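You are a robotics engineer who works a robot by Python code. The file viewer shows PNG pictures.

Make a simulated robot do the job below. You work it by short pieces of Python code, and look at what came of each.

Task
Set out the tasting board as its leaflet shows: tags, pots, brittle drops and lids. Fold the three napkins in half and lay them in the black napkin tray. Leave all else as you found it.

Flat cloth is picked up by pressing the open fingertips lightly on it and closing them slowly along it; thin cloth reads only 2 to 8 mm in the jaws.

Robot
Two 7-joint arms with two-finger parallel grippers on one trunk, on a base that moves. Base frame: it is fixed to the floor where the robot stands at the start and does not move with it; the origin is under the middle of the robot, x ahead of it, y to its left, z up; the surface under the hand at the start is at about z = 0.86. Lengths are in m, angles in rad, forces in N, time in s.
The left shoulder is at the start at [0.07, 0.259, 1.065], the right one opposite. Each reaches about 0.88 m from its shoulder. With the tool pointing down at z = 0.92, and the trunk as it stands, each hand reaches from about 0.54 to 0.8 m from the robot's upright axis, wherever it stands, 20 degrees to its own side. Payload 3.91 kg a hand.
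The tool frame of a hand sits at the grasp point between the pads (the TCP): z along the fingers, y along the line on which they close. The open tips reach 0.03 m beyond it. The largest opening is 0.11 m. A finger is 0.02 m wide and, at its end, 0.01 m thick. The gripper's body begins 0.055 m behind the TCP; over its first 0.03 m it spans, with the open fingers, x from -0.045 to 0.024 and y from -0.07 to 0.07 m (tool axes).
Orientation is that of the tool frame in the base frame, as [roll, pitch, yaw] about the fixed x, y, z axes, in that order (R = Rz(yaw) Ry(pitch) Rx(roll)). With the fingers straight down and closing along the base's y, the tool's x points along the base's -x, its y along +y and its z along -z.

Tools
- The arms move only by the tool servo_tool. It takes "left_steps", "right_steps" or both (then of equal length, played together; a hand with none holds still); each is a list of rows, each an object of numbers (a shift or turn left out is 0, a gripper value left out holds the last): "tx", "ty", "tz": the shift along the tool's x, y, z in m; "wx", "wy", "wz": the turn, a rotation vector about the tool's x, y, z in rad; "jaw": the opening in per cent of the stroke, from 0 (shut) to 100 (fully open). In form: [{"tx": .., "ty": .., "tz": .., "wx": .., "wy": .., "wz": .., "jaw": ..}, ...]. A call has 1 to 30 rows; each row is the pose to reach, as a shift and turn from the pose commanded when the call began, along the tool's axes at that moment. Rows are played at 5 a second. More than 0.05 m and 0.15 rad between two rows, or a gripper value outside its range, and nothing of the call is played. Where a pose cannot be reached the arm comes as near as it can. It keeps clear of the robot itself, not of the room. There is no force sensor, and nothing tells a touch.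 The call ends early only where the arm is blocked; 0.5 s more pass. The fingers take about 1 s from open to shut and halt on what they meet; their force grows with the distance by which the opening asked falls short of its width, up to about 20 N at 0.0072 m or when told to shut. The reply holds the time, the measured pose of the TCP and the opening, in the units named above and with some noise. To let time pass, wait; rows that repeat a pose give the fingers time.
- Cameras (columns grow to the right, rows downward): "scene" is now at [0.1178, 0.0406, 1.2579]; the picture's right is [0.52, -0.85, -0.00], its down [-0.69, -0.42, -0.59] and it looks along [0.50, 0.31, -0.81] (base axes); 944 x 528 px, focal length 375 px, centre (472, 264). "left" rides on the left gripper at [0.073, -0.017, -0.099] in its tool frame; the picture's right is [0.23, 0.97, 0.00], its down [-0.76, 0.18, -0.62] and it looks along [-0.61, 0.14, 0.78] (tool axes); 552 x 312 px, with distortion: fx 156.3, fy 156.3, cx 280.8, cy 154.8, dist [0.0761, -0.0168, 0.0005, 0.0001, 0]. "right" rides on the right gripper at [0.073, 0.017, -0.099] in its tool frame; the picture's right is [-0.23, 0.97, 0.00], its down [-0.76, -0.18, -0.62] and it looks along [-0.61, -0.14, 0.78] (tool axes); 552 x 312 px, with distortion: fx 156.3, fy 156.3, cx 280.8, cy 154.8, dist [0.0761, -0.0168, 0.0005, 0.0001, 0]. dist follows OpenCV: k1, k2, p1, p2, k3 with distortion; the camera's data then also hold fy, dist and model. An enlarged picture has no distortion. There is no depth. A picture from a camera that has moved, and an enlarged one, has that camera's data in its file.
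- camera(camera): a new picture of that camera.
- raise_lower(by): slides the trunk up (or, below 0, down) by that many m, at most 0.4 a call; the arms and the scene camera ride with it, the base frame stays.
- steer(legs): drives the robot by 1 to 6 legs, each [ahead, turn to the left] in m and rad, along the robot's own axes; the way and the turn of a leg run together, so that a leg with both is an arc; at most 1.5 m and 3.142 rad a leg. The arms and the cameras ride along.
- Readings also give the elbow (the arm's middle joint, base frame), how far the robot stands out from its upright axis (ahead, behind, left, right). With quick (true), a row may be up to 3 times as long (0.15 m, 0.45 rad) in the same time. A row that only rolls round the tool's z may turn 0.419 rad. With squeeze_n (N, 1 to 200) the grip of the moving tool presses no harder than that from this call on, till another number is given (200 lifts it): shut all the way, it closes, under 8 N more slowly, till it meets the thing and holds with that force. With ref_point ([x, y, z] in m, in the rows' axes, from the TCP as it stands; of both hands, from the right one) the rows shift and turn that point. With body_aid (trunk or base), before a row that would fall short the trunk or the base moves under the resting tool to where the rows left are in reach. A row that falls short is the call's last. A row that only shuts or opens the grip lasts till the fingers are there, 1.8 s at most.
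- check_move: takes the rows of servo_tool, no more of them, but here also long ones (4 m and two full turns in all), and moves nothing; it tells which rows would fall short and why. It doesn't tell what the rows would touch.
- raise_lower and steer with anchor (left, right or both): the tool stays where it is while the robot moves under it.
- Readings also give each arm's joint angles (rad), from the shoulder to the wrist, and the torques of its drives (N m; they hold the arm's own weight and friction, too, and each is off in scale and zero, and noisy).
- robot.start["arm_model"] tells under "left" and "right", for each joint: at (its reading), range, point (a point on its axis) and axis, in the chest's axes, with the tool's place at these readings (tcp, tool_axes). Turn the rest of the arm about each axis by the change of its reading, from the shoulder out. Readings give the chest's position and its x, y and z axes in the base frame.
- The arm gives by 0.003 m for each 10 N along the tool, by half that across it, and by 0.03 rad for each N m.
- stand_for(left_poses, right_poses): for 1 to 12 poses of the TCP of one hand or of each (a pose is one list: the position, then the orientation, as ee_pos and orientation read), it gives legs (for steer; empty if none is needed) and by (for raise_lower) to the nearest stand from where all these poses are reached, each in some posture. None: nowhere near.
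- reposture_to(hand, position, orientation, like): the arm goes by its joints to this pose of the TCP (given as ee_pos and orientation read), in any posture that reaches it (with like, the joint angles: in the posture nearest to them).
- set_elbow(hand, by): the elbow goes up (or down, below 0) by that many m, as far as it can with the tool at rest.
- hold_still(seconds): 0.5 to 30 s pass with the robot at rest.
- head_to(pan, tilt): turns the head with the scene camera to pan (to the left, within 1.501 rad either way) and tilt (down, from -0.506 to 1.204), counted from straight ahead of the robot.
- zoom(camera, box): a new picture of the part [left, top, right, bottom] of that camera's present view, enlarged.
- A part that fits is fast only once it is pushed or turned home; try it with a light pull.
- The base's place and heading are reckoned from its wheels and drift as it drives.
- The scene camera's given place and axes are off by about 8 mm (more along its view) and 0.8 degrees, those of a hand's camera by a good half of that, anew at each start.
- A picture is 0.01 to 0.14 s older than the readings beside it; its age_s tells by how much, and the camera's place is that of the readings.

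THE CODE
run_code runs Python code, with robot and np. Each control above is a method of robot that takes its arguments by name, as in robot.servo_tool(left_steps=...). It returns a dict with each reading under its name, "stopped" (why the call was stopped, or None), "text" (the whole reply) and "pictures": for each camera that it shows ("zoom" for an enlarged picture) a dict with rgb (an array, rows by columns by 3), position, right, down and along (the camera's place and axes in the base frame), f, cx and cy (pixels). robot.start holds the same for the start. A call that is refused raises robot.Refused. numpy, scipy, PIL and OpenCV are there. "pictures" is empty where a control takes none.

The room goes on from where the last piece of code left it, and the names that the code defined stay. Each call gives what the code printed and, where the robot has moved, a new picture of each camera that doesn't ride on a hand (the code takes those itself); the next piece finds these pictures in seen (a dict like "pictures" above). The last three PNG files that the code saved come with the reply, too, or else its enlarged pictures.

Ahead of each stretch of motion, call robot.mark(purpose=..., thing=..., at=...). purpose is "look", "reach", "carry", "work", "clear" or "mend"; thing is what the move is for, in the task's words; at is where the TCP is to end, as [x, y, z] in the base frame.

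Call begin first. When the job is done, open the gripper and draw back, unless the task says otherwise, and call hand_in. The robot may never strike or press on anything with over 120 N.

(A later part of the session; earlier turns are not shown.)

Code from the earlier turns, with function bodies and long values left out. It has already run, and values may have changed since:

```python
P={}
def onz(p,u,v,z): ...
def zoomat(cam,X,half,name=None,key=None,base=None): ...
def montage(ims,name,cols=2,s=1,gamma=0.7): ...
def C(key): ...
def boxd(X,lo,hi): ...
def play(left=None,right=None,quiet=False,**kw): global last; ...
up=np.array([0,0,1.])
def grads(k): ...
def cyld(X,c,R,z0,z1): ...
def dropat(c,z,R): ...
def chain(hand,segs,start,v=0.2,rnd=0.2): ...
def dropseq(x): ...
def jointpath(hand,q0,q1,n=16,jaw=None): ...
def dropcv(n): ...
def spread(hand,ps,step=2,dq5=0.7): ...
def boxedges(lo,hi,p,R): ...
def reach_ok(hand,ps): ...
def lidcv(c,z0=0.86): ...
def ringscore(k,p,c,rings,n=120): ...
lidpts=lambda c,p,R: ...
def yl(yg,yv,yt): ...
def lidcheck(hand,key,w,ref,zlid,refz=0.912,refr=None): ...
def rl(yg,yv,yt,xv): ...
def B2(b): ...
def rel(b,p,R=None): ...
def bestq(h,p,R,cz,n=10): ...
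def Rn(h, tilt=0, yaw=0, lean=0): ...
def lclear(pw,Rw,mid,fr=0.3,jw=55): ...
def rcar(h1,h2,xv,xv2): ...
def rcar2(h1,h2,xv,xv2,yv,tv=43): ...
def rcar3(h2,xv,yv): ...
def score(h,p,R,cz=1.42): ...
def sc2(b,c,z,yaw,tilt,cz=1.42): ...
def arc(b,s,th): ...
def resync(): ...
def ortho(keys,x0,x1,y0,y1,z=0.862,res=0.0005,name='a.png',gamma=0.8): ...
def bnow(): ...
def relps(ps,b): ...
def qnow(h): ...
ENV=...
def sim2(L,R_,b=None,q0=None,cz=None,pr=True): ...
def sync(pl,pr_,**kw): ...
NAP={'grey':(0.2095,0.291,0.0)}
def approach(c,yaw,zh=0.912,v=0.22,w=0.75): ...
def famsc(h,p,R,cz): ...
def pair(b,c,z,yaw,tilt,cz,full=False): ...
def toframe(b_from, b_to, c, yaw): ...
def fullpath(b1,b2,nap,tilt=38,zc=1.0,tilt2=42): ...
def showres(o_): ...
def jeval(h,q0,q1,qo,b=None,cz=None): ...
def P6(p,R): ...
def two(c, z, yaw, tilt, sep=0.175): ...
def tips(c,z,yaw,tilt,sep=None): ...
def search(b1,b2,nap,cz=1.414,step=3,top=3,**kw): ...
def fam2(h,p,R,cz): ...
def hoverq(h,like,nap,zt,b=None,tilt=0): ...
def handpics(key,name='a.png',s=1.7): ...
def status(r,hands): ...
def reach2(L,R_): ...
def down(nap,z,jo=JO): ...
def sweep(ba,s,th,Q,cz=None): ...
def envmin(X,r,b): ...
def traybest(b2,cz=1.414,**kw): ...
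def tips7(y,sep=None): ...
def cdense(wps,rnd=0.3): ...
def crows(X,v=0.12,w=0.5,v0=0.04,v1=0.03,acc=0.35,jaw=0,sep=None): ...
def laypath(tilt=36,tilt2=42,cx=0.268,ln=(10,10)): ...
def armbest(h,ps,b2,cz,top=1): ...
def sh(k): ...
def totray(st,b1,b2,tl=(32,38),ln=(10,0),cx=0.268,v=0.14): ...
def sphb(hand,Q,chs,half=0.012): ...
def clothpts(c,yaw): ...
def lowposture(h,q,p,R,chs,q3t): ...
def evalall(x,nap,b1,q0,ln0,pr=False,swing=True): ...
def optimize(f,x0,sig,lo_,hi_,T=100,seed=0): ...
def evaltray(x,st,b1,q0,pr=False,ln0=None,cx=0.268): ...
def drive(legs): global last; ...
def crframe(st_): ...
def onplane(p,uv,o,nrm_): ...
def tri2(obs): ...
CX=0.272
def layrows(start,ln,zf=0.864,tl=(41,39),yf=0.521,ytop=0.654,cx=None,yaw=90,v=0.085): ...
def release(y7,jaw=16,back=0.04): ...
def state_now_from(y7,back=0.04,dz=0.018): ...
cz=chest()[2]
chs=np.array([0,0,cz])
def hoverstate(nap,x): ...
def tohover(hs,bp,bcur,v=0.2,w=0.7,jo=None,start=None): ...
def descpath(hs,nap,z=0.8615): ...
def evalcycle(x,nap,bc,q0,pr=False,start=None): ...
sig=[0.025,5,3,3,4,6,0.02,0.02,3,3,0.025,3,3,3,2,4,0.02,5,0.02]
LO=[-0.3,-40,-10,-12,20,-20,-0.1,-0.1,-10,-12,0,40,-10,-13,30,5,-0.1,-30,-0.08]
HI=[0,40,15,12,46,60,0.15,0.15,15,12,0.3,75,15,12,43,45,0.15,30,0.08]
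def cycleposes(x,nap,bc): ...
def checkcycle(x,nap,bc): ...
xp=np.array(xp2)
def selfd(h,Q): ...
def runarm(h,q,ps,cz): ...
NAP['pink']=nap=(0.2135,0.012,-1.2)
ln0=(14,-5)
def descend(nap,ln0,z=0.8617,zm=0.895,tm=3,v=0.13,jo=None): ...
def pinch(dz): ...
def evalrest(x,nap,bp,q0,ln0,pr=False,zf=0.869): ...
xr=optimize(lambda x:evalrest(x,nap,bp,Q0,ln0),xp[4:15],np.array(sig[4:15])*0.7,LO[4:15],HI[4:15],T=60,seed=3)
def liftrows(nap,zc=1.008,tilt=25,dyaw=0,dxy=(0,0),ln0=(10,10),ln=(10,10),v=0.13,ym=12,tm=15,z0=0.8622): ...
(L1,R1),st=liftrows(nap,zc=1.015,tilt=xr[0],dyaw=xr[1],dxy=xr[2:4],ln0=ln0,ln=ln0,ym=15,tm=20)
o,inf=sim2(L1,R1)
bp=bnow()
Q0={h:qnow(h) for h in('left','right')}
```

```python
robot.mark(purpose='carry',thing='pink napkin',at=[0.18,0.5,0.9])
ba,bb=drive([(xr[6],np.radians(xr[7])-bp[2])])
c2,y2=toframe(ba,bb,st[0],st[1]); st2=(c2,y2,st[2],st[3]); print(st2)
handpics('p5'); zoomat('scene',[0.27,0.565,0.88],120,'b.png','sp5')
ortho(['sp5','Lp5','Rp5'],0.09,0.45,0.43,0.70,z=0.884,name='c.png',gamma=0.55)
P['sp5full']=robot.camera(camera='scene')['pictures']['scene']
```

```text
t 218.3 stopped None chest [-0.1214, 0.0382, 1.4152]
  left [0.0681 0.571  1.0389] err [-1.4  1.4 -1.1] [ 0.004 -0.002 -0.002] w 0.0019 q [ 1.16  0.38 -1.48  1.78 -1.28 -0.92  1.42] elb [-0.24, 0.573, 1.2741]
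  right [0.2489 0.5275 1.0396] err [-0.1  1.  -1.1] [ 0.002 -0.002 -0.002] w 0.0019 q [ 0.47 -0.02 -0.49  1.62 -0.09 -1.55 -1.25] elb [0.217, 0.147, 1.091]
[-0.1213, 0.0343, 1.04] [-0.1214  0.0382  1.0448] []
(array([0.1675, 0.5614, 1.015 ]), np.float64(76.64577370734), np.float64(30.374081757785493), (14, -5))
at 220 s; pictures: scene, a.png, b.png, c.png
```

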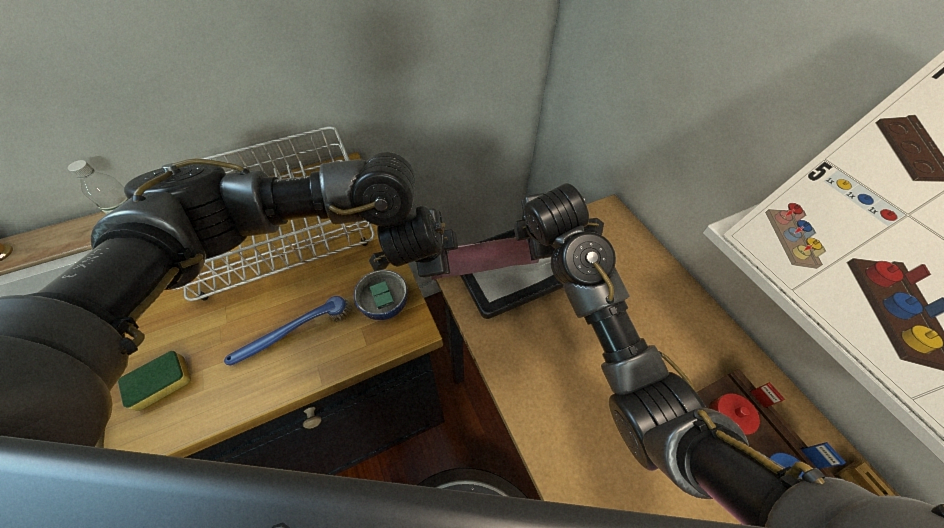

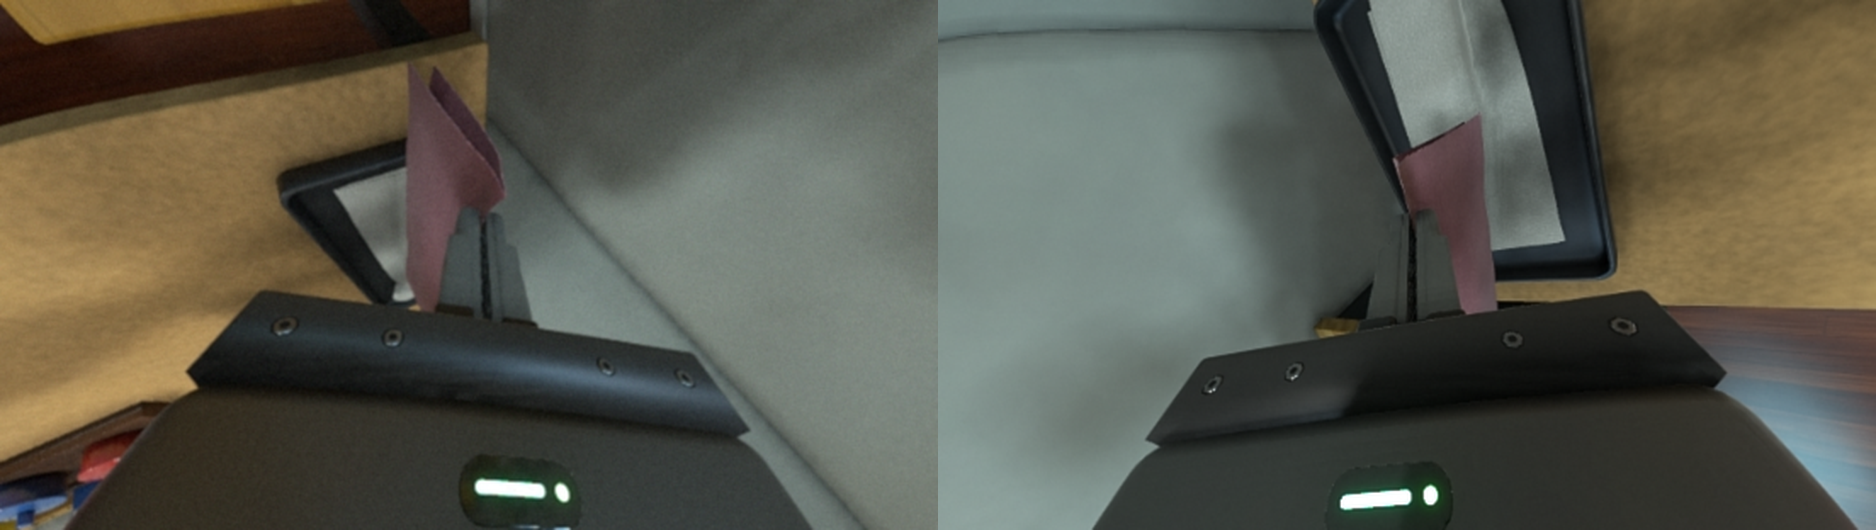

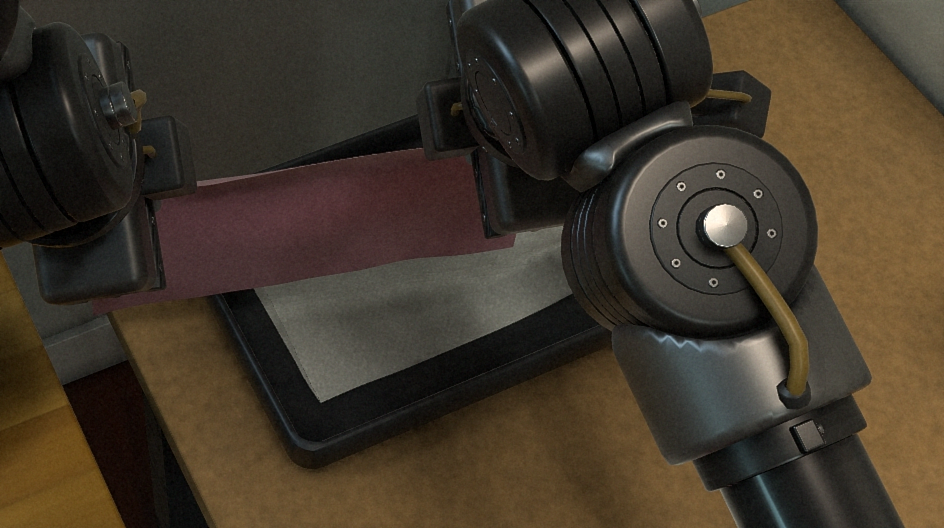

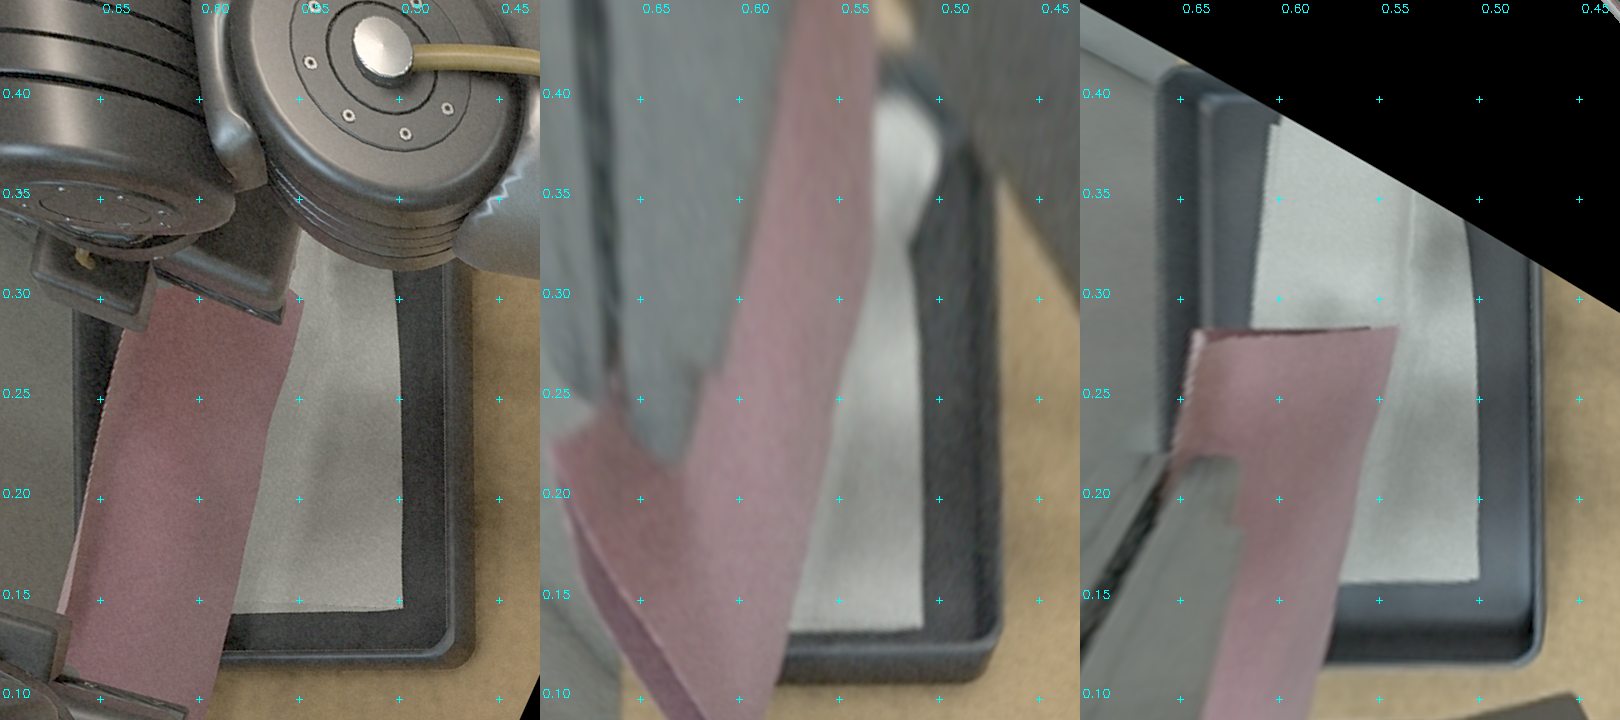

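```python
o_,u_,n_=crframe(st2)
for obs in ([('sp5',(95,313)),('Lp5',(409/1.7,62/1.7))],[('sp5',(514,246)),('Rp5',((1479-938)/1.7,115/1.7))]):
    X=tri2(obs)-o_; print('u %.4f n %.4f z %.4f'%(X@u_,X@n_,X[2]))
print('shelf corner',np.round(onz(C('sp5full'),705,232,1.19),3))
def fulllay(st2,ln,zf,tl=(41,39),yf=0.521,ytop=0.648,cx=0.271,hang=0.110,yaw=90):
    hov=([cx,ytop-0.006,zf+hang+0.027],yaw,tl[0],ln)
    Xa=cdense([st2,hov,([cx,ytop,zf+hang+0.003],yaw,tl[0],ln),([cx,ytop-0.036,zf+hang-0.018],yaw,tl[0],ln),([cx,yf,zf+0.011],yaw,tl[1],ln)],rnd=0.35)
    i=int(60*1.65)
    a=crows(Xa[:i+1],v=0.12,v1=0.05); b=crows(Xa[i:],v=0.085,v0=0.05,v1=0.025)
    return a[0]+b[0],a[1]+b[1]
Lb,Rb_=fulllay(st2,(14,-5),0.868); o,inf=sim2(Lb,Rb_); print(selfd('left',o['left']).min(),selfd('right',o['right']).min(),reach2(Lb,Rb_))
```

```text
u 0.1243 n 0.0012 z -0.1081
u -0.1235 n -0.0003 z -0.1049
shelf corner [0.402 0.328 1.19 ]
left ok 19 m 0.19(j5) body 0.217 {'lcounter': 0.054, 'bowl': 0.078} jump 0.10 [ 0.98 -0.07 -1.77  1.15 -0.8  -1.15  1.33]
right ok 19 m 0.19(j2) body 0.190 {'shelf': 0.029} jump 0.11 [ 0.35  0.03 -0.05  1.26 -0.42 -0.9  -1.59]
   arms apart 0.098
0.11592933005336963 0.10934547876656471 True
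at 220 s; pictures: scene
```

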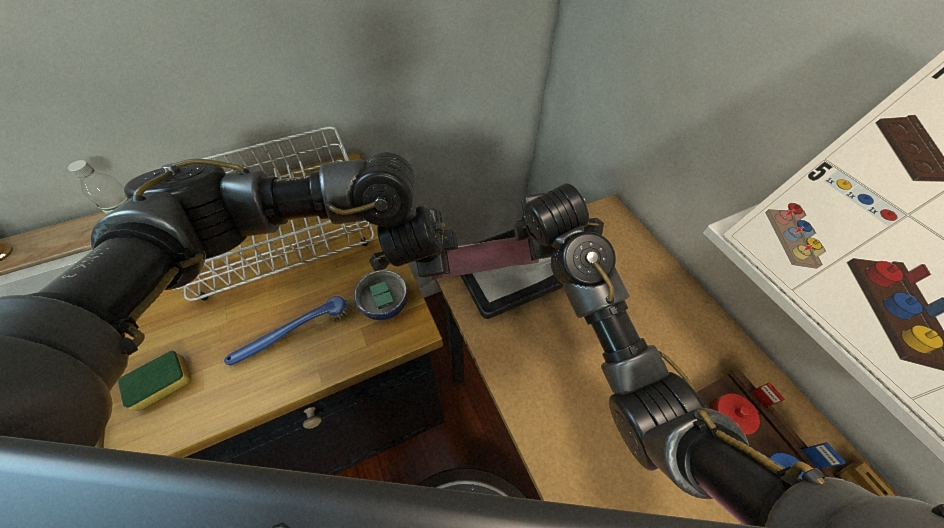

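```python
LN=(14,-5); Lb,Rb_=fulllay(st2,LN,0.868,hang=0.107); o,inf=sim2(Lb,Rb_); assert inf['ok'] and reach2(Lb,Rb_)
robot.mark(purpose='carry',thing='pink napkin',at=[float(v) for v in Lb[-1][0]])
play(left=Lb,right=Rb_)
handpics('p6'); zoomat('scene',[0.27,0.565,0.88],110,'b.png','sp6')
ortho(['sp6','Lp6','Rp6'],0.09,0.45,0.43,0.70,z=0.870,name='c.png',gamma=0.6)
```

```text
left ok 19 m 0.19(j5) body 0.217 {'lcounter': 0.054, 'bowl': 0.077} jump 0.10 [ 0.98 -0.07 -1.76  1.15 -0.8  -1.15  1.33]
right ok 19 m 0.19(j2) body 0.190 {'shelf': 0.029} jump 0.11 [ 0.35  0.03 -0.05  1.26 -0.42 -0.9  -1.59]
   arms apart 0.098
t 224.4 stopped None chest [-0.1212, 0.0368, 1.4155]
  left [0.1727 0.5039 0.9008] err [-1.   1.2 -0.8] [ 0.006 -0.002 -0.004] w 0.0019 q [ 0.97 -0.06 -1.76  1.16 -0.76 -1.16  1.29] elb [-0.111, 0.467, 1.199]
  right [0.3583 0.5023 0.9021] err [-0.1  0.1 -0.1] [ 0.007 -0.003 -0.003] w 0.0019 q [ 0.35  0.04 -0.08  1.26 -0.42 -0.88 -1.56] elb [0.23, 0.097, 1.071]
at 224 s; pictures: scene, a.png, b.png, c.png
```

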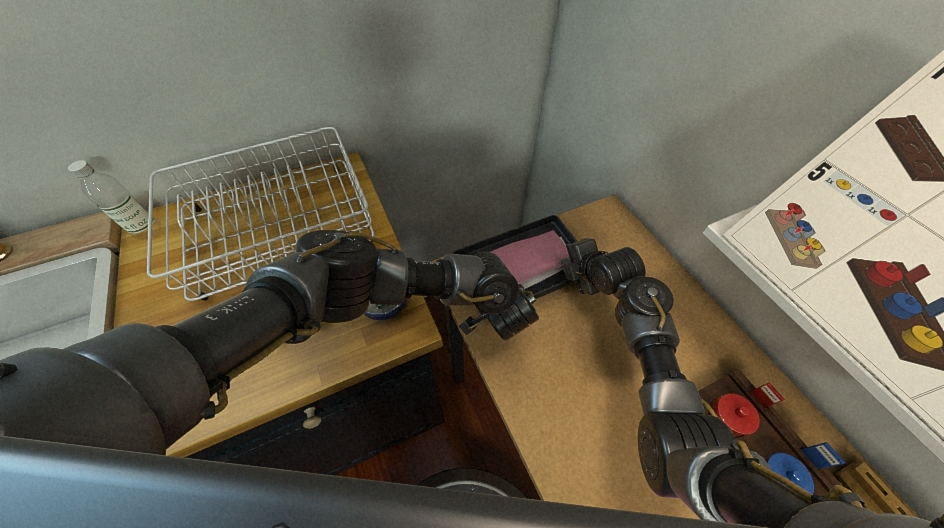

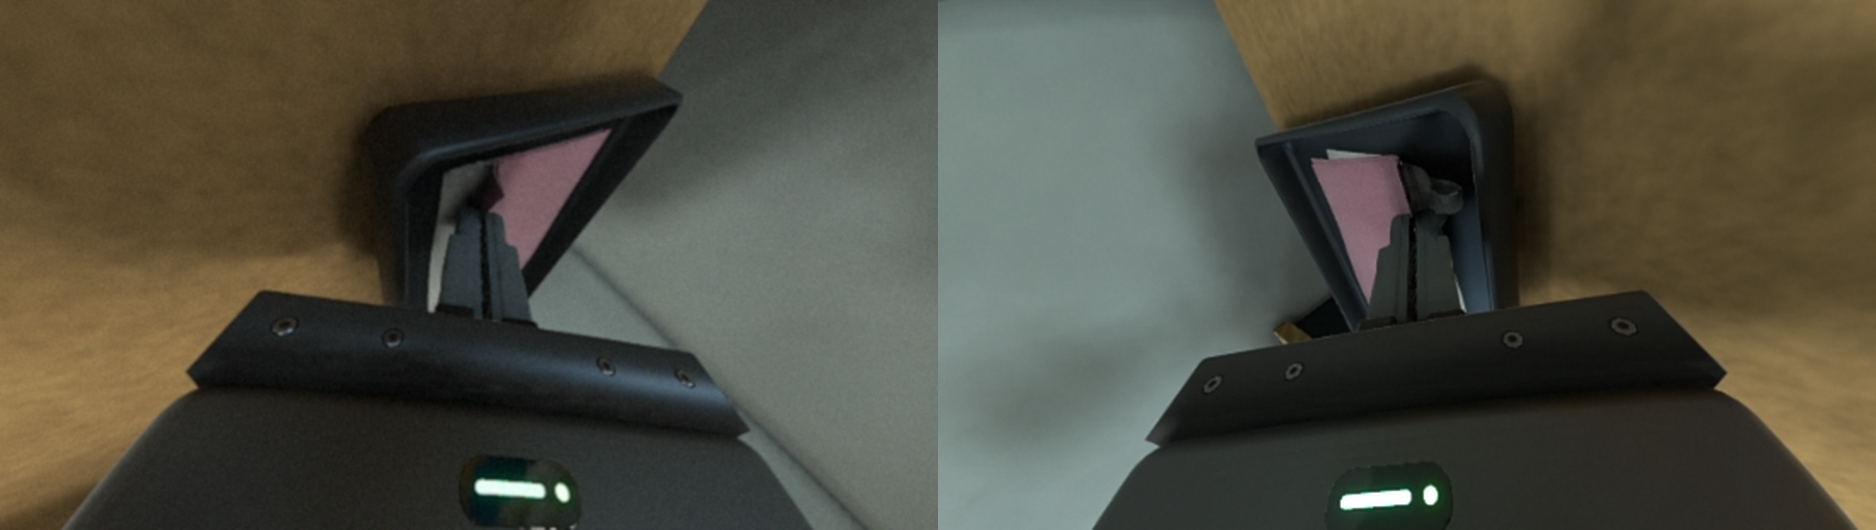

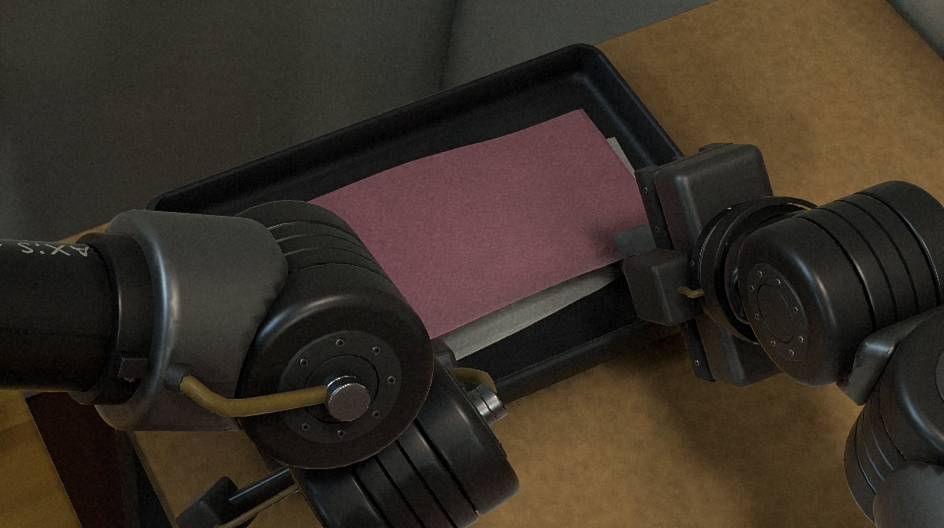

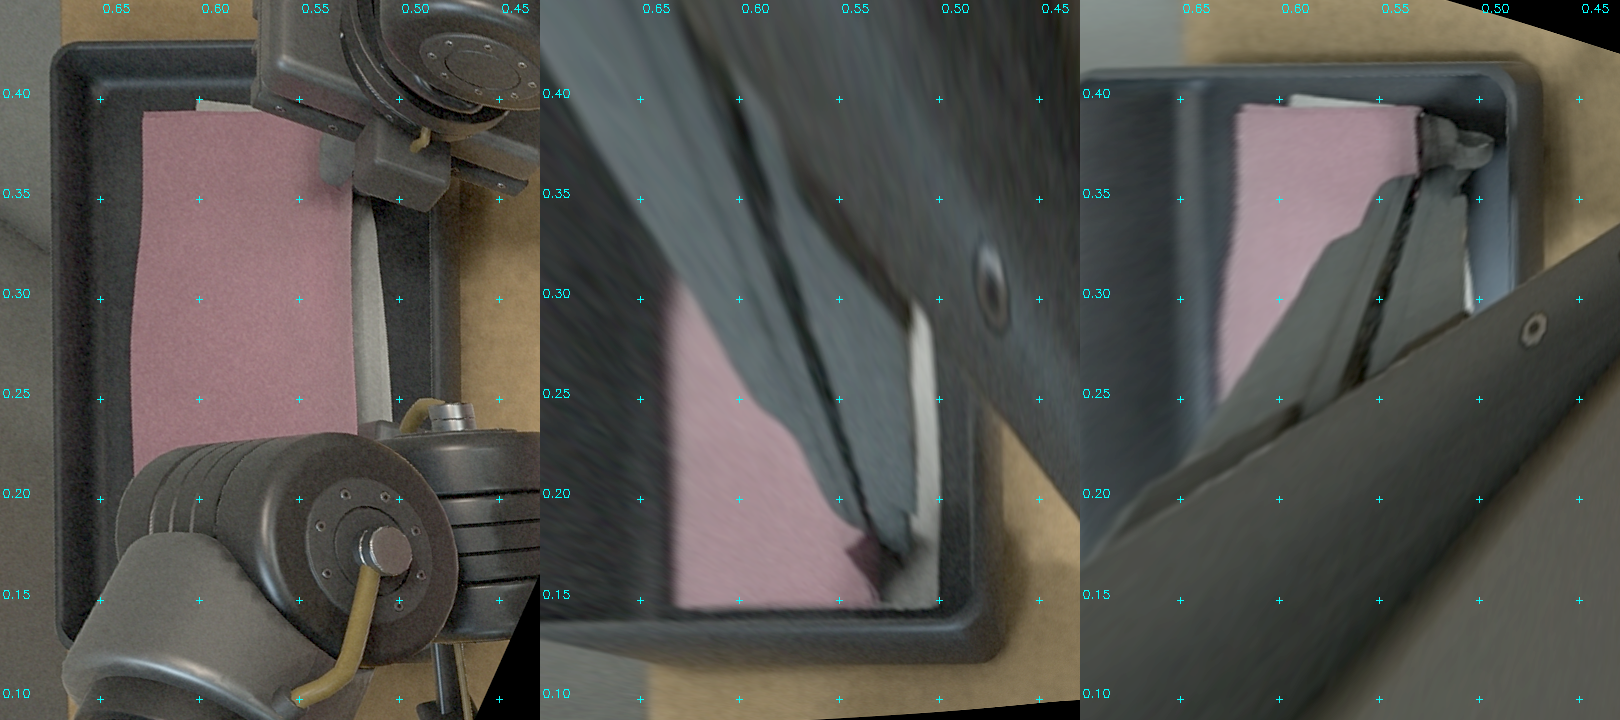

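```python
yend=[0.271,0.521,0.879,90,39,*LN]
Lc,Rc=release(yend); o,inf=sim2(Lc,Rc); assert inf['ok'] and reach2(Lc,Rc)
robot.mark(purpose='clear',thing='pink napkin',at=[float(v) for v in Lc[-1][0]])
play(left=Lc[:1],right=Rc[:1],quiet=True); play(left=Lc[1:],right=Rc[1:])
handpics('p7'); zoomat('scene',[0.27,0.565,0.88],110,None,'sp7')
ortho(['sp7','Lp7','Rp7'],0.09,0.45,0.43,0.70,z=0.870,name='c.png',gamma=0.6)
zoomat('right',[0.375,0.535,0.875],70,key='Rp8'); zoomat('left',[0.165,0.535,0.875],70,key='Lp8')
montage([P['Lp8']['rgb'],P['Rp8']['rgb']],'b.png',s=1.7,gamma=0.7)
```

```text
left ok 6 m 0.21(j2) body 0.209 {'lcounter': 0.052} jump 0.07 [ 0.89 -0.03 -1.47  1.34 -1.09 -1.39  1.37]
right ok 6 m 0.29(j2) body 0.210 {'shelf': 0.046} jump 0.05 [ 0.3   0.02  0.04  1.49 -0.6  -1.08 -1.47]
   arms apart 0.098
t 227.2 stopped None chest [-0.1213, 0.0368, 1.415]
  left [0.1632 0.4784 0.9494] err [-0.9  0.1 -0.4] [ 0.003 -0.003  0.003] w 0.0241 q [ 0.89 -0.03 -1.48  1.34 -1.1  -1.39  1.39] elb [-0.127, 0.462, 1.18]
  right [0.355  0.477  0.9505] err [ 0.1 -0.1 -0.7] [ 0.003 -0.002 -0.003] w 0.0241 q [ 0.3   0.02  0.04  1.5  -0.59 -1.08 -1.48] elb [0.216, 0.084, 1.062]
at 227 s; pictures: scene, a.png, c.png, b.png
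```

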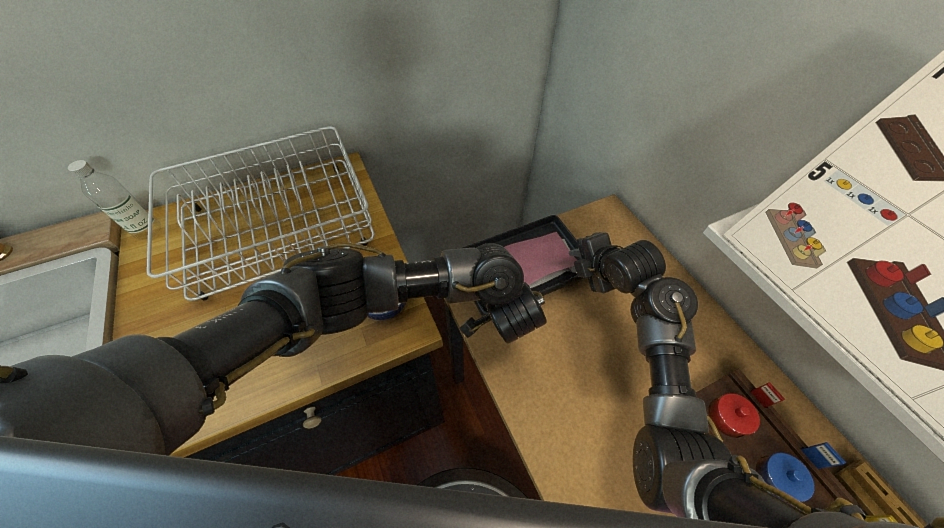

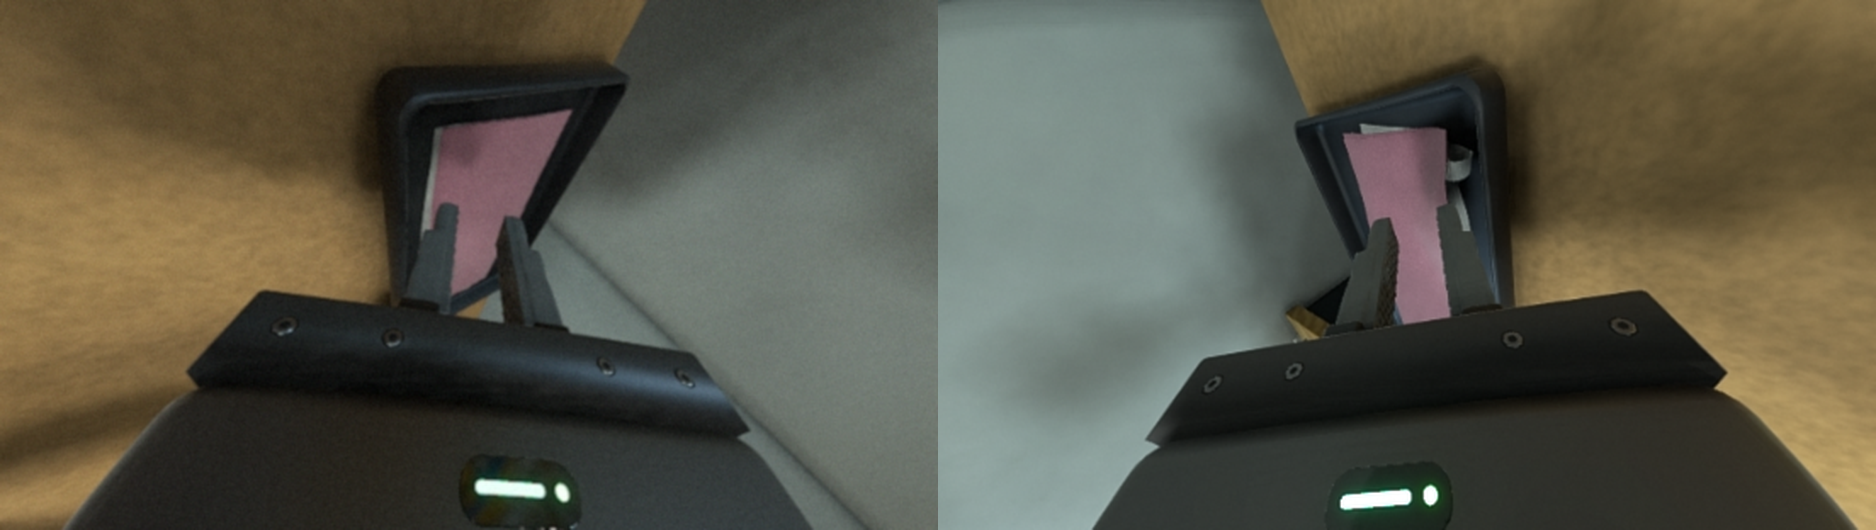

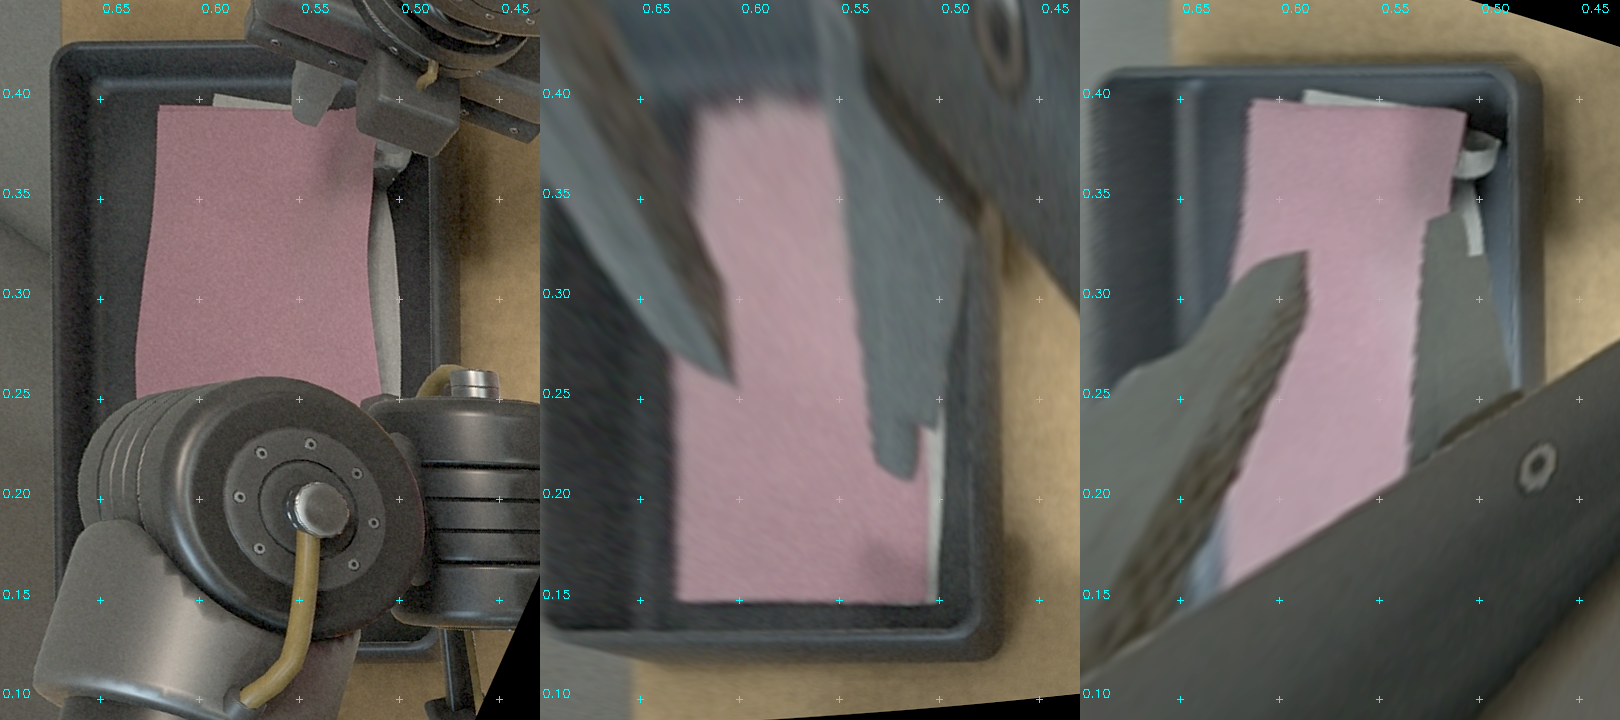

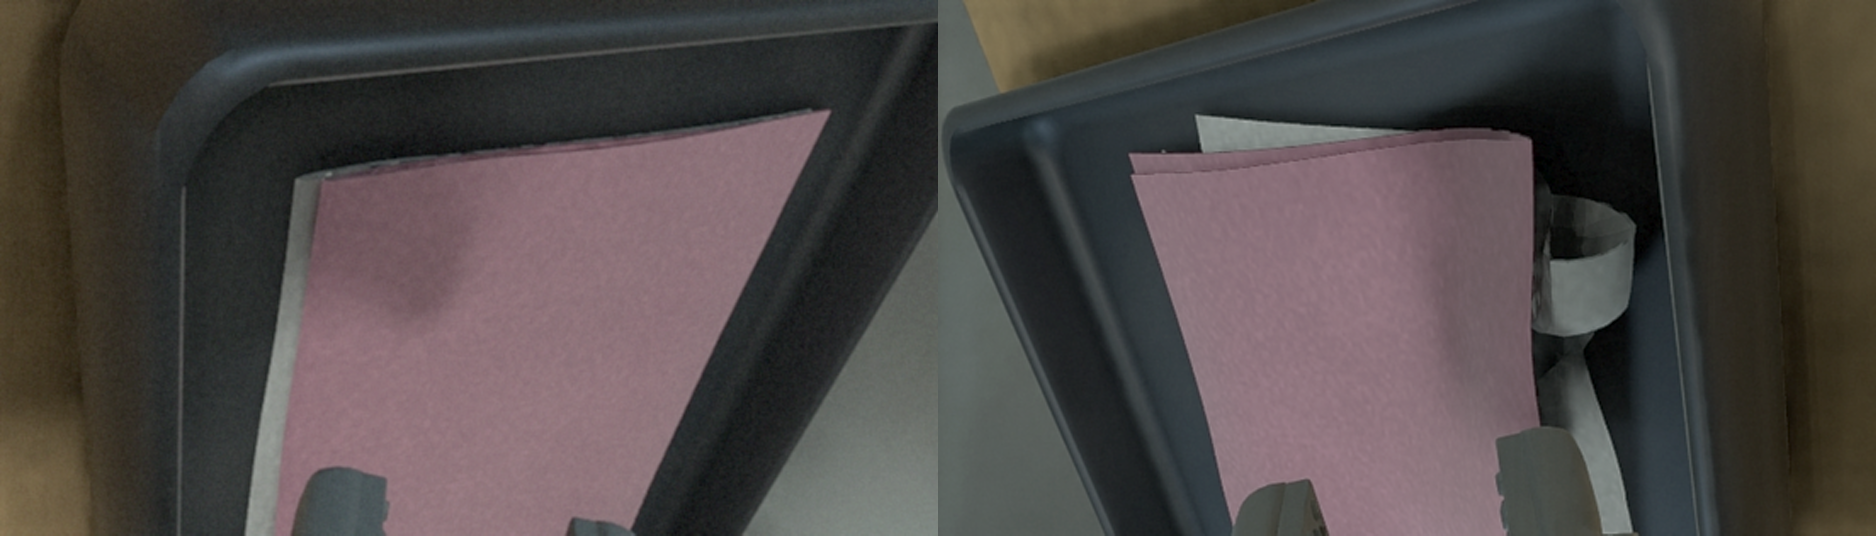

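```python
ENV['scale']=lambda X:boxd(X,np.array([-0.01,-0.95,0.9]),np.array([0.28,-0.49,0.94]))
NAP['purple']=(0.213,-0.262,-1.0); nap=NAP['purple']
bc=bnow(); Q0={h:qnow(h) for h in('left','right')}
import functools
_lr=liftrows
def liftrows(nap,ym=15,tm=20,**kw): return _lr(nap,ym=ym,tm=tm,**kw)
cands=[]
for s1 in (-0.2,-0.24,-0.28):
    for hd in (-20,-12,-5):
        for dyw in (5,20):
            for hy in (0,12):
                x0=[s1,hd,14,-5,32,dyw,0.04,0.03,14,-5,-s1,59,14,-5,41,36,0.03,hy,0.0]; cands.append((evalcycle(x0,nap,bc,Q0),x0))
cands.sort(key=lambda c:-c[0])
for c in cands[:4]: print(c[1]); evalcycle(c[1],nap,bc,Q0,True)
```

```text
[-0.2, -5, 14, -5, 32, 5, 0.04, 0.03, 14, -5, 0.2, 59, 14, -5, 41, 36, 0.03, 0, 0.0]
-0.240 {'lm0': 0.24, 'lm1': 0.11, 'lm2': 0.12, 'le2': 0.22, 'lsw1': 0.25, 're0': 0.11, 'rm1': 0.16, 'rm2': 0.2, 're2': 0.06, 'rsw1': 0.05, 'rsw2': -0.02, 'cloth': -0.24} pick [-0.289 -0.05  -0.087] tray [-0.12   0.036  1.03 ]
   left [[1.09, 0.03, -1.65, 1.51, -0.92, -1.04, 1.09], [1.15, 0.04, -1.51, 1.61, -1.34, -0.98, 1.46], [0.98, -0.05, -1.76, 1.17, -0.82, -1.16, 1.35]] pinch [ 1.01 -0.12 -1.51  0.83 -1.06 -0.34  0.84]
   right [[0.11, 0.21, -0.21, 1.92, -0.14, -1.38, -1.2], [0.23, 0.01, -0.06, 1.95, -0.3, -1.61, -1.35], [0.37, 0.04, -0.09, 1.24, -0.42, -0.89, -1.56]] pinch [ 0.32  0.03 -0.05  1.41 -0.25 -1.73 -1.35]
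[-0.28, -20, 14, -5, 32, 5, 0.04, 0.03, 14, -5, 0.28, 59, 14, -5, 41, 36, 0.03, 0, 0.0]
-0.240 {'lm0': 0.24, 'le0': 0.25, 'lm1': 0.18, 'lm2': 0.19, 'le2': 0.22, 'lsw1': 0.24, 'lsw2': 0.25, 'rm0': 0.25, 're0': 0.16, 'rm1': 0.05, 'rm2': 0.16, 're2': 0.11, 'rsw1': 0.05, 'rsw2': -0.02, 'cloth': -0.24} pick [-0.364 -0.051 -0.349] tray [-0.12   0.035  1.03 ]
   left [[1.1, 0.34, -1.58, 1.58, -0.88, -1.0, 1.09], [1.17, 0.37, -1.46, 1.68, -1.28, -0.93, 1.45], [0.98, -0.05, -1.75, 1.17, -0.81, -1.16, 1.34]] pinch [ 1.04  0.19 -1.46  0.92 -1.03 -0.27  0.9 ]
   right [[0.48, -0.02, -0.46, 1.39, -0.04, -1.22, -1.34], [0.58, -0.11, -0.39, 1.38, -0.17, -1.39, -1.36], [0.37, 0.03, -0.08, 1.24, -0.41, -0.9, -1.58]] pinch [ 0.86 -0.22 -0.33  0.41 -0.1  -1.29 -1.43]
[-0.2, -20, 14, -5, 32, 5, 0.04, 0.03, 14, -5, 0.2, 59, 14, -5, 41, 36, 0.03, 0, 0.0]
-0.240 {'lm0': 0.19, 'lm1': 0.0, 'lm2': 0.0, 'le2': 0.22, 're0': 0.15, 'rm1': 0.17, 'rm2': 0.17, 're2': 0.11, 'rsw1': 0.05, 'rsw2': -0.0, 'cloth': -0.24} pick [-0.294 -0.026 -0.349] tray [-0.121  0.036  1.03 ]
   left [[0.96, 0.24, -1.41, 1.66, -1.17, -1.21, 1.27], [1.27, 0.21, -1.67, 1.8, -1.47, -0.93, 1.93], [1.04, -0.09, -1.86, 1.15, -0.89, -1.08, 1.51]] pinch [ 0.9   0.18 -1.27  1.14 -1.13 -0.53  0.98]
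   right [[0.31, 0.06, -0.37, 1.66, -0.16, -1.31, -1.32], [0.4, -0.08, -0.28, 1.68, -0.28, -1.51, -1.39], [0.37, 0.02, -0.07, 1.24, -0.41, -0.9, -1.6]] pinch [ 0.55 -0.08 -0.3   1.04 -0.22 -1.58 -1.39]
[-0.28, -20, 14, -5, 32, 5, 0.04, 0.03, 14, -5, 0.28, 59, 14, -5, 41, 36, 0.03, 12, 0.0]
-0.240 {'lm0': 0.17, 'lm1': 0.07, 'lm2': 0.1, 'le2': 0.22, 'lsw2': 0.25, 'rm0': 0.2, 're0': 0.13, 'rm1': 0.06, 'rm2': 0.17, 're2': 0.1, 'rsw1': 0.01, 'rsw2': -0.02, 'cloth': -0.24} pick [-0.364 -0.051 -0.349] tray [-0.12   0.035  1.03 ]
   left [[0.93, 0.23, -1.29, 1.52, -1.23, -1.25, 1.33], [1.05, 0.36, -1.27, 1.66, -1.37, -1.02, 1.36], [0.93, -0.02, -1.67, 1.19, -0.72, -1.22, 1.18]] pinch [ 0.97  0.18 -1.26  0.89 -1.1  -0.4   0.77]
   right [[0.52, -0.07, -0.27, 1.29, -0.33, -1.16, -1.45], [0.58, -0.1, -0.39, 1.38, -0.24, -1.39, -1.3], [0.38, 0.06, -0.13, 1.23, -0.43, -0.88, -1.51]] pinch [ 0.86 -0.21 -0.34  0.41 -0.13 -1.28 -1.39]
at 227 s; pictures: none, as the robot has not moved
```

```python
def legsout(b,s,hm,hd): return [(s,np.radians(hm)-b[2]),(0.0,np.radians(hd-hm))]
def legsback(b,s,hm,hd): return [(0.0,np.radians(hm)-b[2]),(s,np.radians(hd-hm))]
def along(b,legs,n=5):
    out=[]
    for s,th in legs:
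        out+=[arc(b,s*f,th*f) for f in np.linspace(0,1,n+1)[1:]]; b=out[-1]
    return out
def envmany(X,r,bs):
    Xw=np.stack([X@B2(b)[1].T+B2(b)[0] for b in bs]); return min(float((f(Xw)-r).min()) for f in ENV.values())
def evalcycle2(x,nap,bc,q0,pr=False,zf=0.875):
    s1,hd1,l0L,l0R,tl,dy,dx,dyy,lnL,lnR,s2,hd2,lL2,lR2,tl2,th=x[:16]; S={}
    B1=along(bc,legsout(bc,s1,max(x[19],hd1),hd1)); bp=B1[-1]; ln0=(l0L,l0R); hs=hoverstate(nap,x)
    A=tohover(hs,bp,bc,v=0.4,w=1.2)
    Dn=crows(descpath(hs,nap),v=0.3,w=0.9,v1=0.2,v0=0.2)
    U,st=liftrows(nap,zc=1.015,tilt=tl,dyaw=dy,dxy=(dx,dyy),ln0=ln0,ln=(lnL,lnR),v=0.3)
    B2_=along(bp,legsback(bp,s2,max(x[20],hd1),hd2)); b2=B2_[-1]; c2,y2=toframe(bp,b2,st[0],st[1]); ln2=(lL2,lR2)
    Ty=crows(cdense([(c2,y2,st[2],st[3]),([CX,0.645,1.012],90,tl2,ln2),([CX,0.65,0.985],90,tl2,ln2),([CX,0.521,zf+0.011],90,39,ln2)]),v=0.3,w=0.9,v0=0.2,v1=0.1)
    K={}
    for i,h in enumerate(('left','right')):
        q=q0[h]
        for j,(ps,b) in enumerate(((A[i],bc),(Dn[i]+U[i],bp),(Ty[i],b2))):
            k=runarm(h,q,relps(ps,b),cz)
            if k is None: return -1+0.1*(j+3*i)
            q=k['Q'][-1]; K[h,j]=k; S[h[0]+'m%d'%j]=k['m']; S[h[0]+'e%d'%j]=4*envmin(k['X'],k['r'],b); S[h[0]+'j%d'%j]=0.7-k['jump']
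        S[h[0]+'sw1']=3.5*envmany(K[h,0]['X'][-1],K[h,0]['r'],B1); S[h[0]+'sw2']=3.5*envmany(K[h,1]['X'][-1],K[h,1]['r'],B2_)
    cp=np.array([rel(bp,p) for p in clothpts(st[0],st[1])])
    S['cloth']=6*envmany(cp,np.zeros(len(cp)),[bp]+B2_)
    S['base']=4*min(0.46-0.28-b2[1],np.hypot(bp[0]+0.01,bp[1]+0.43)-0.28-0.03,-0.04-b2[0])
    for j in range(3):
        a,k=K['left',j],K['right',j]; S['ap%d'%j]=5*(np.linalg.norm(a['X'][::2,:,None]-k['X'][::2,None],axis=-1)-a['r'][None,:,None]-k['r'][None,None]).min()
    v=np.array(list(S.values())); sc=-np.log(np.exp(-v*40).sum())/40-0.004*(abs(lR2-lnR)+abs(lnR-l0R)+abs(lL2-lnL)+abs(lnL-l0L))
    if pr:
        print('%.3f'%sc,{k_:round(float(v_),2) for k_,v_ in S.items() if v_<0.25},'pick',np.round(bp,3),'tray',np.round(b2,3))
        for h in('left','right'): print('  ',h,[np.round(K[h,j]['Q'][-1],2).tolist() for j in range(3)],'pinch',np.round(K[h,1]['Q'][len(Dn[0])],2))
    return sc
cands=[]
for s1 in (-0.24,-0.28):
  for hm in (15,25):
    for hd in (-14,-6):
        for dyw in (5,20):
            for dx in (0.0,-0.03):
                x0=[s1,hd,14,-5,34,dyw,dx,0.05,14,-5,-s1,59,14,-5,41,36,dx,0,0.03,hm,hm]; cands.append((evalcycle2(x0,nap,bc,Q0),x0))
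cands.sort(key=lambda c:-c[0])
for c in cands[:3]: print(c[1]); evalcycle2(c[1],nap,bc,Q0,True)
sig2=np.array(sig+[5,5]); sig2[[2,3,8,9,12,13]]=0; LO2=LO+[-30,-30]; HI2=HI+[50,50]; LO2[0]=-0.36; HI2[10]=0.36
xq=optimize(lambda x:evalcycle2(x,nap,bc,Q0),cands[0][1],sig2*0.8,LO2,HI2,T=160,seed=4)
print(np.round(xq,3).tolist()); evalcycle2(xq,nap,bc,Q0,True)
```

```text
[-0.28, -6, 14, -5, 34, 5, 0.0, 0.05, 14, -5, 0.28, 59, 14, -5, 41, 36, 0.0, 0, 0.03, 15, 15]
0.116 {'lm0': 0.24, 'lm1': 0.2, 'lm2': 0.2, 'le2': 0.24, 're0': 0.17, 'rm1': 0.21, 'rm2': 0.14, 're2': 0.15, 'rsw1': 0.25, 'rsw2': 0.2} pick [-0.338 -0.129 -0.105] tray [-0.12   0.035  1.03 ]
   left [[1.12, 0.34, -1.7, 1.76, -0.8, -1.01, 1.01], [1.2, 0.32, -1.6, 1.88, -1.27, -0.98, 1.48], [1.0, -0.06, -1.77, 1.18, -0.87, -1.15, 1.41]] pinch [ 1.08  0.05 -1.59  0.9  -1.02 -0.19  0.82]
   right [[0.38, 0.28, -0.84, 1.81, 0.31, -1.45, -1.07], [0.38, 0.17, -0.66, 1.88, 0.12, -1.6, -1.15], [0.36, -0.06, 0.04, 1.26, -0.37, -0.95, -1.75]] pinch [ 0.48 -0.06 -0.31  1.16  0.09 -1.65 -1.45]
[-0.28, -6, 14, -5, 34, 5, 0.0, 0.05, 14, -5, 0.28, 59, 14, -5, 41, 36, 0.0, 0, 0.03, 25, 25]
0.097 {'lm0': 0.24, 'lm1': 0.16, 'lm2': 0.16, 'le2': 0.24, 're0': 0.17, 'rm1': 0.19, 'rm2': 0.11, 're2': 0.17, 'rsw1': 0.23, 'rsw2': 0.23, 'cloth': 0.14} pick [-0.325 -0.149 -0.105] tray [-0.12   0.035  1.03 ]
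   left [[1.1, 0.39, -1.69, 1.84, -0.81, -1.04, 1.0], [1.19, 0.36, -1.6, 1.96, -1.31, -1.01, 1.54], [1.0, -0.06, -1.77, 1.18, -0.87, -1.15, 1.42]] pinch [ 1.06  0.14 -1.58  1.04 -1.03 -0.24  0.87]
   right [[0.43, 0.3, -0.99, 1.83, 0.39, -1.49, -1.01], [0.42, 0.19, -0.8, 1.9, 0.2, -1.63, -1.1], [0.35, -0.09, 0.08, 1.27, -0.34, -0.97, -1.82]] pinch [ 0.45 -0.07 -0.37  1.21  0.18 -1.67 -1.47]
[-0.28, -6, 14, -5, 34, 5, -0.03, 0.05, 14, -5, 0.28, 59, 14, -5, 41, 36, -0.03, 0, 0.03, 15, 15]
-0.010 {'lm0': 0.24, 'lm1': 0.01, 'lm2': 0.01, 'le2': 0.24, 're0': 0.17, 'rm1': 0.21, 'rm2': 0.11, 're2': 0.17, 'rsw1': 0.22, 'rsw2': 0.23, 'cloth': 0.21} pick [-0.338 -0.129 -0.105] tray [-0.12   0.035  1.03 ]
   left [[1.06, 0.34, -1.64, 1.84, -0.91, -1.1, 1.07], [1.16, 0.28, -1.58, 1.96, -1.46, -1.04, 1.68], [1.0, -0.05, -1.75, 1.18, -0.86, -1.16, 1.39]] pinch [ 1.06  0.06 -1.54  0.89 -1.04 -0.22  0.79]
   right [[0.38, 0.36, -0.96, 1.9, 0.35, -1.49, -0.99], [0.36, 0.23, -0.74, 1.97, 0.16, -1.64, -1.11], [0.35, -0.1, 0.1, 1.27, -0.33, -0.97, -1.84]] pinch [ 0.48 -0.06 -0.32  1.16  0.14 -1.65 -1.49]
evals 2476 score 0.135
[-0.285, -6.795, 14.0, -5.0, 34.157, -4.225, 0.029, 0.042, 14.0, -5.0, 0.306, 59.524, 14.0, -5.0, 43.0, 32.318, -0.027, 0.85, 0.062, 7.066, 20.972]
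0.135 {'lm0': 0.22, 'lm2': 0.19, 'le2': 0.24, 're0': 0.17, 'rm1': 0.21, 'rm2': 0.18, 're2': 0.17, 'rsw2': 0.2} pick [-0.351 -0.115 -0.119] tray [-0.121  0.079  1.039]
   left [[1.01, 0.4, -1.51, 1.82, -0.99, -1.02, 1.04], [1.13, 0.37, -1.45, 1.7, -0.98, -0.85, 0.88], [0.9, -0.08, -1.66, 1.23, -0.87, -1.3, 1.33]] pinch [ 1.05  0.   -1.47  0.76 -1.06 -0.24  0.7 ]
   right [[0.38, 0.22, -0.81, 1.81, 0.18, -1.53, -1.01], [0.48, 0.18, -0.72, 1.76, 0.11, -1.6, -0.97], [0.25, -0.01, 0.08, 1.42, -0.51, -0.99, -1.63]] pinch [ 0.52 -0.06 -0.28  1.08  0.02 -1.61 -1.42]
at 227 s; pictures: none, as the robot has not moved
```

```python
x=xq; LG=legsout(bc,x[0],max(x[19],x[1]),x[1]); bp=along(bc,LG)[-1]; hs=hoverstate(nap,x)
A=tohover(hs,bp,bc,v=0.2,w=0.6); o,inf=sim2(*A); print(selfd('right',o['right']).min()); assert inf['ok'] and reach2(*A)
robot.mark(purpose='clear',thing='pink napkin',at=[float(v) for v in A[0][-1][0]])
play(left=A[0],right=A[1])
for h in('left','right'):
    X,r=sphb(h,qnow(h)[None],chs)[2:]; print(h,'sweep %.3f'%envmany(X[0],r,along(bc,LG,12)))
handpics('p9'); zoomat('scene',[0.27,0.565,0.88],90,'b.png','sp9')
zoomat('right',[0.37,0.535,0.875],46,key='Rp10'); zoomat('left',[0.37,0.535,0.875],46,key='Lp10')
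montage([P['Lp10']['rgb'],P['Rp10']['rgb']],'c.png',s=1.7,gamma=0.7)
```

```text
left ok 6 m 0.22(j5) body 0.209 {'lcounter': 0.078, 'bowl': 0.073} jump 0.13 [ 1.01  0.4  -1.51  1.82 -0.98 -1.02  1.04]
right ok 6 m 0.27(j2) body 0.198 {'shelf': 0.041} jump 0.24 [ 0.38  0.22 -0.81  1.81  0.18 -1.53 -1.01]
   arms apart 0.097
0.10428748137378596
t 229.7 stopped None chest [-0.1212, 0.037, 1.4149]
  left [0.0727 0.5212 0.989 ] err [-1.   0.5 -0.6] [ 0.005 -0.005 -0.003] w 0.0551 q [ 1.03  0.4  -1.55  1.83 -0.95 -1.02  1.04] elb [-0.26, 0.556, 1.23]
  right [0.2432 0.4472 0.9892] err [ 0.3  0.4 -1.1] [ 0.001 -0.002  0.002] w 0.0551 q [ 0.38  0.22 -0.81  1.8   0.16 -1.53 -0.99] elb [0.271, 0.071, 1.075]
left sweep 0.078
right sweep 0.076
at 230 s; pictures: scene, a.png, b.png, c.png
```

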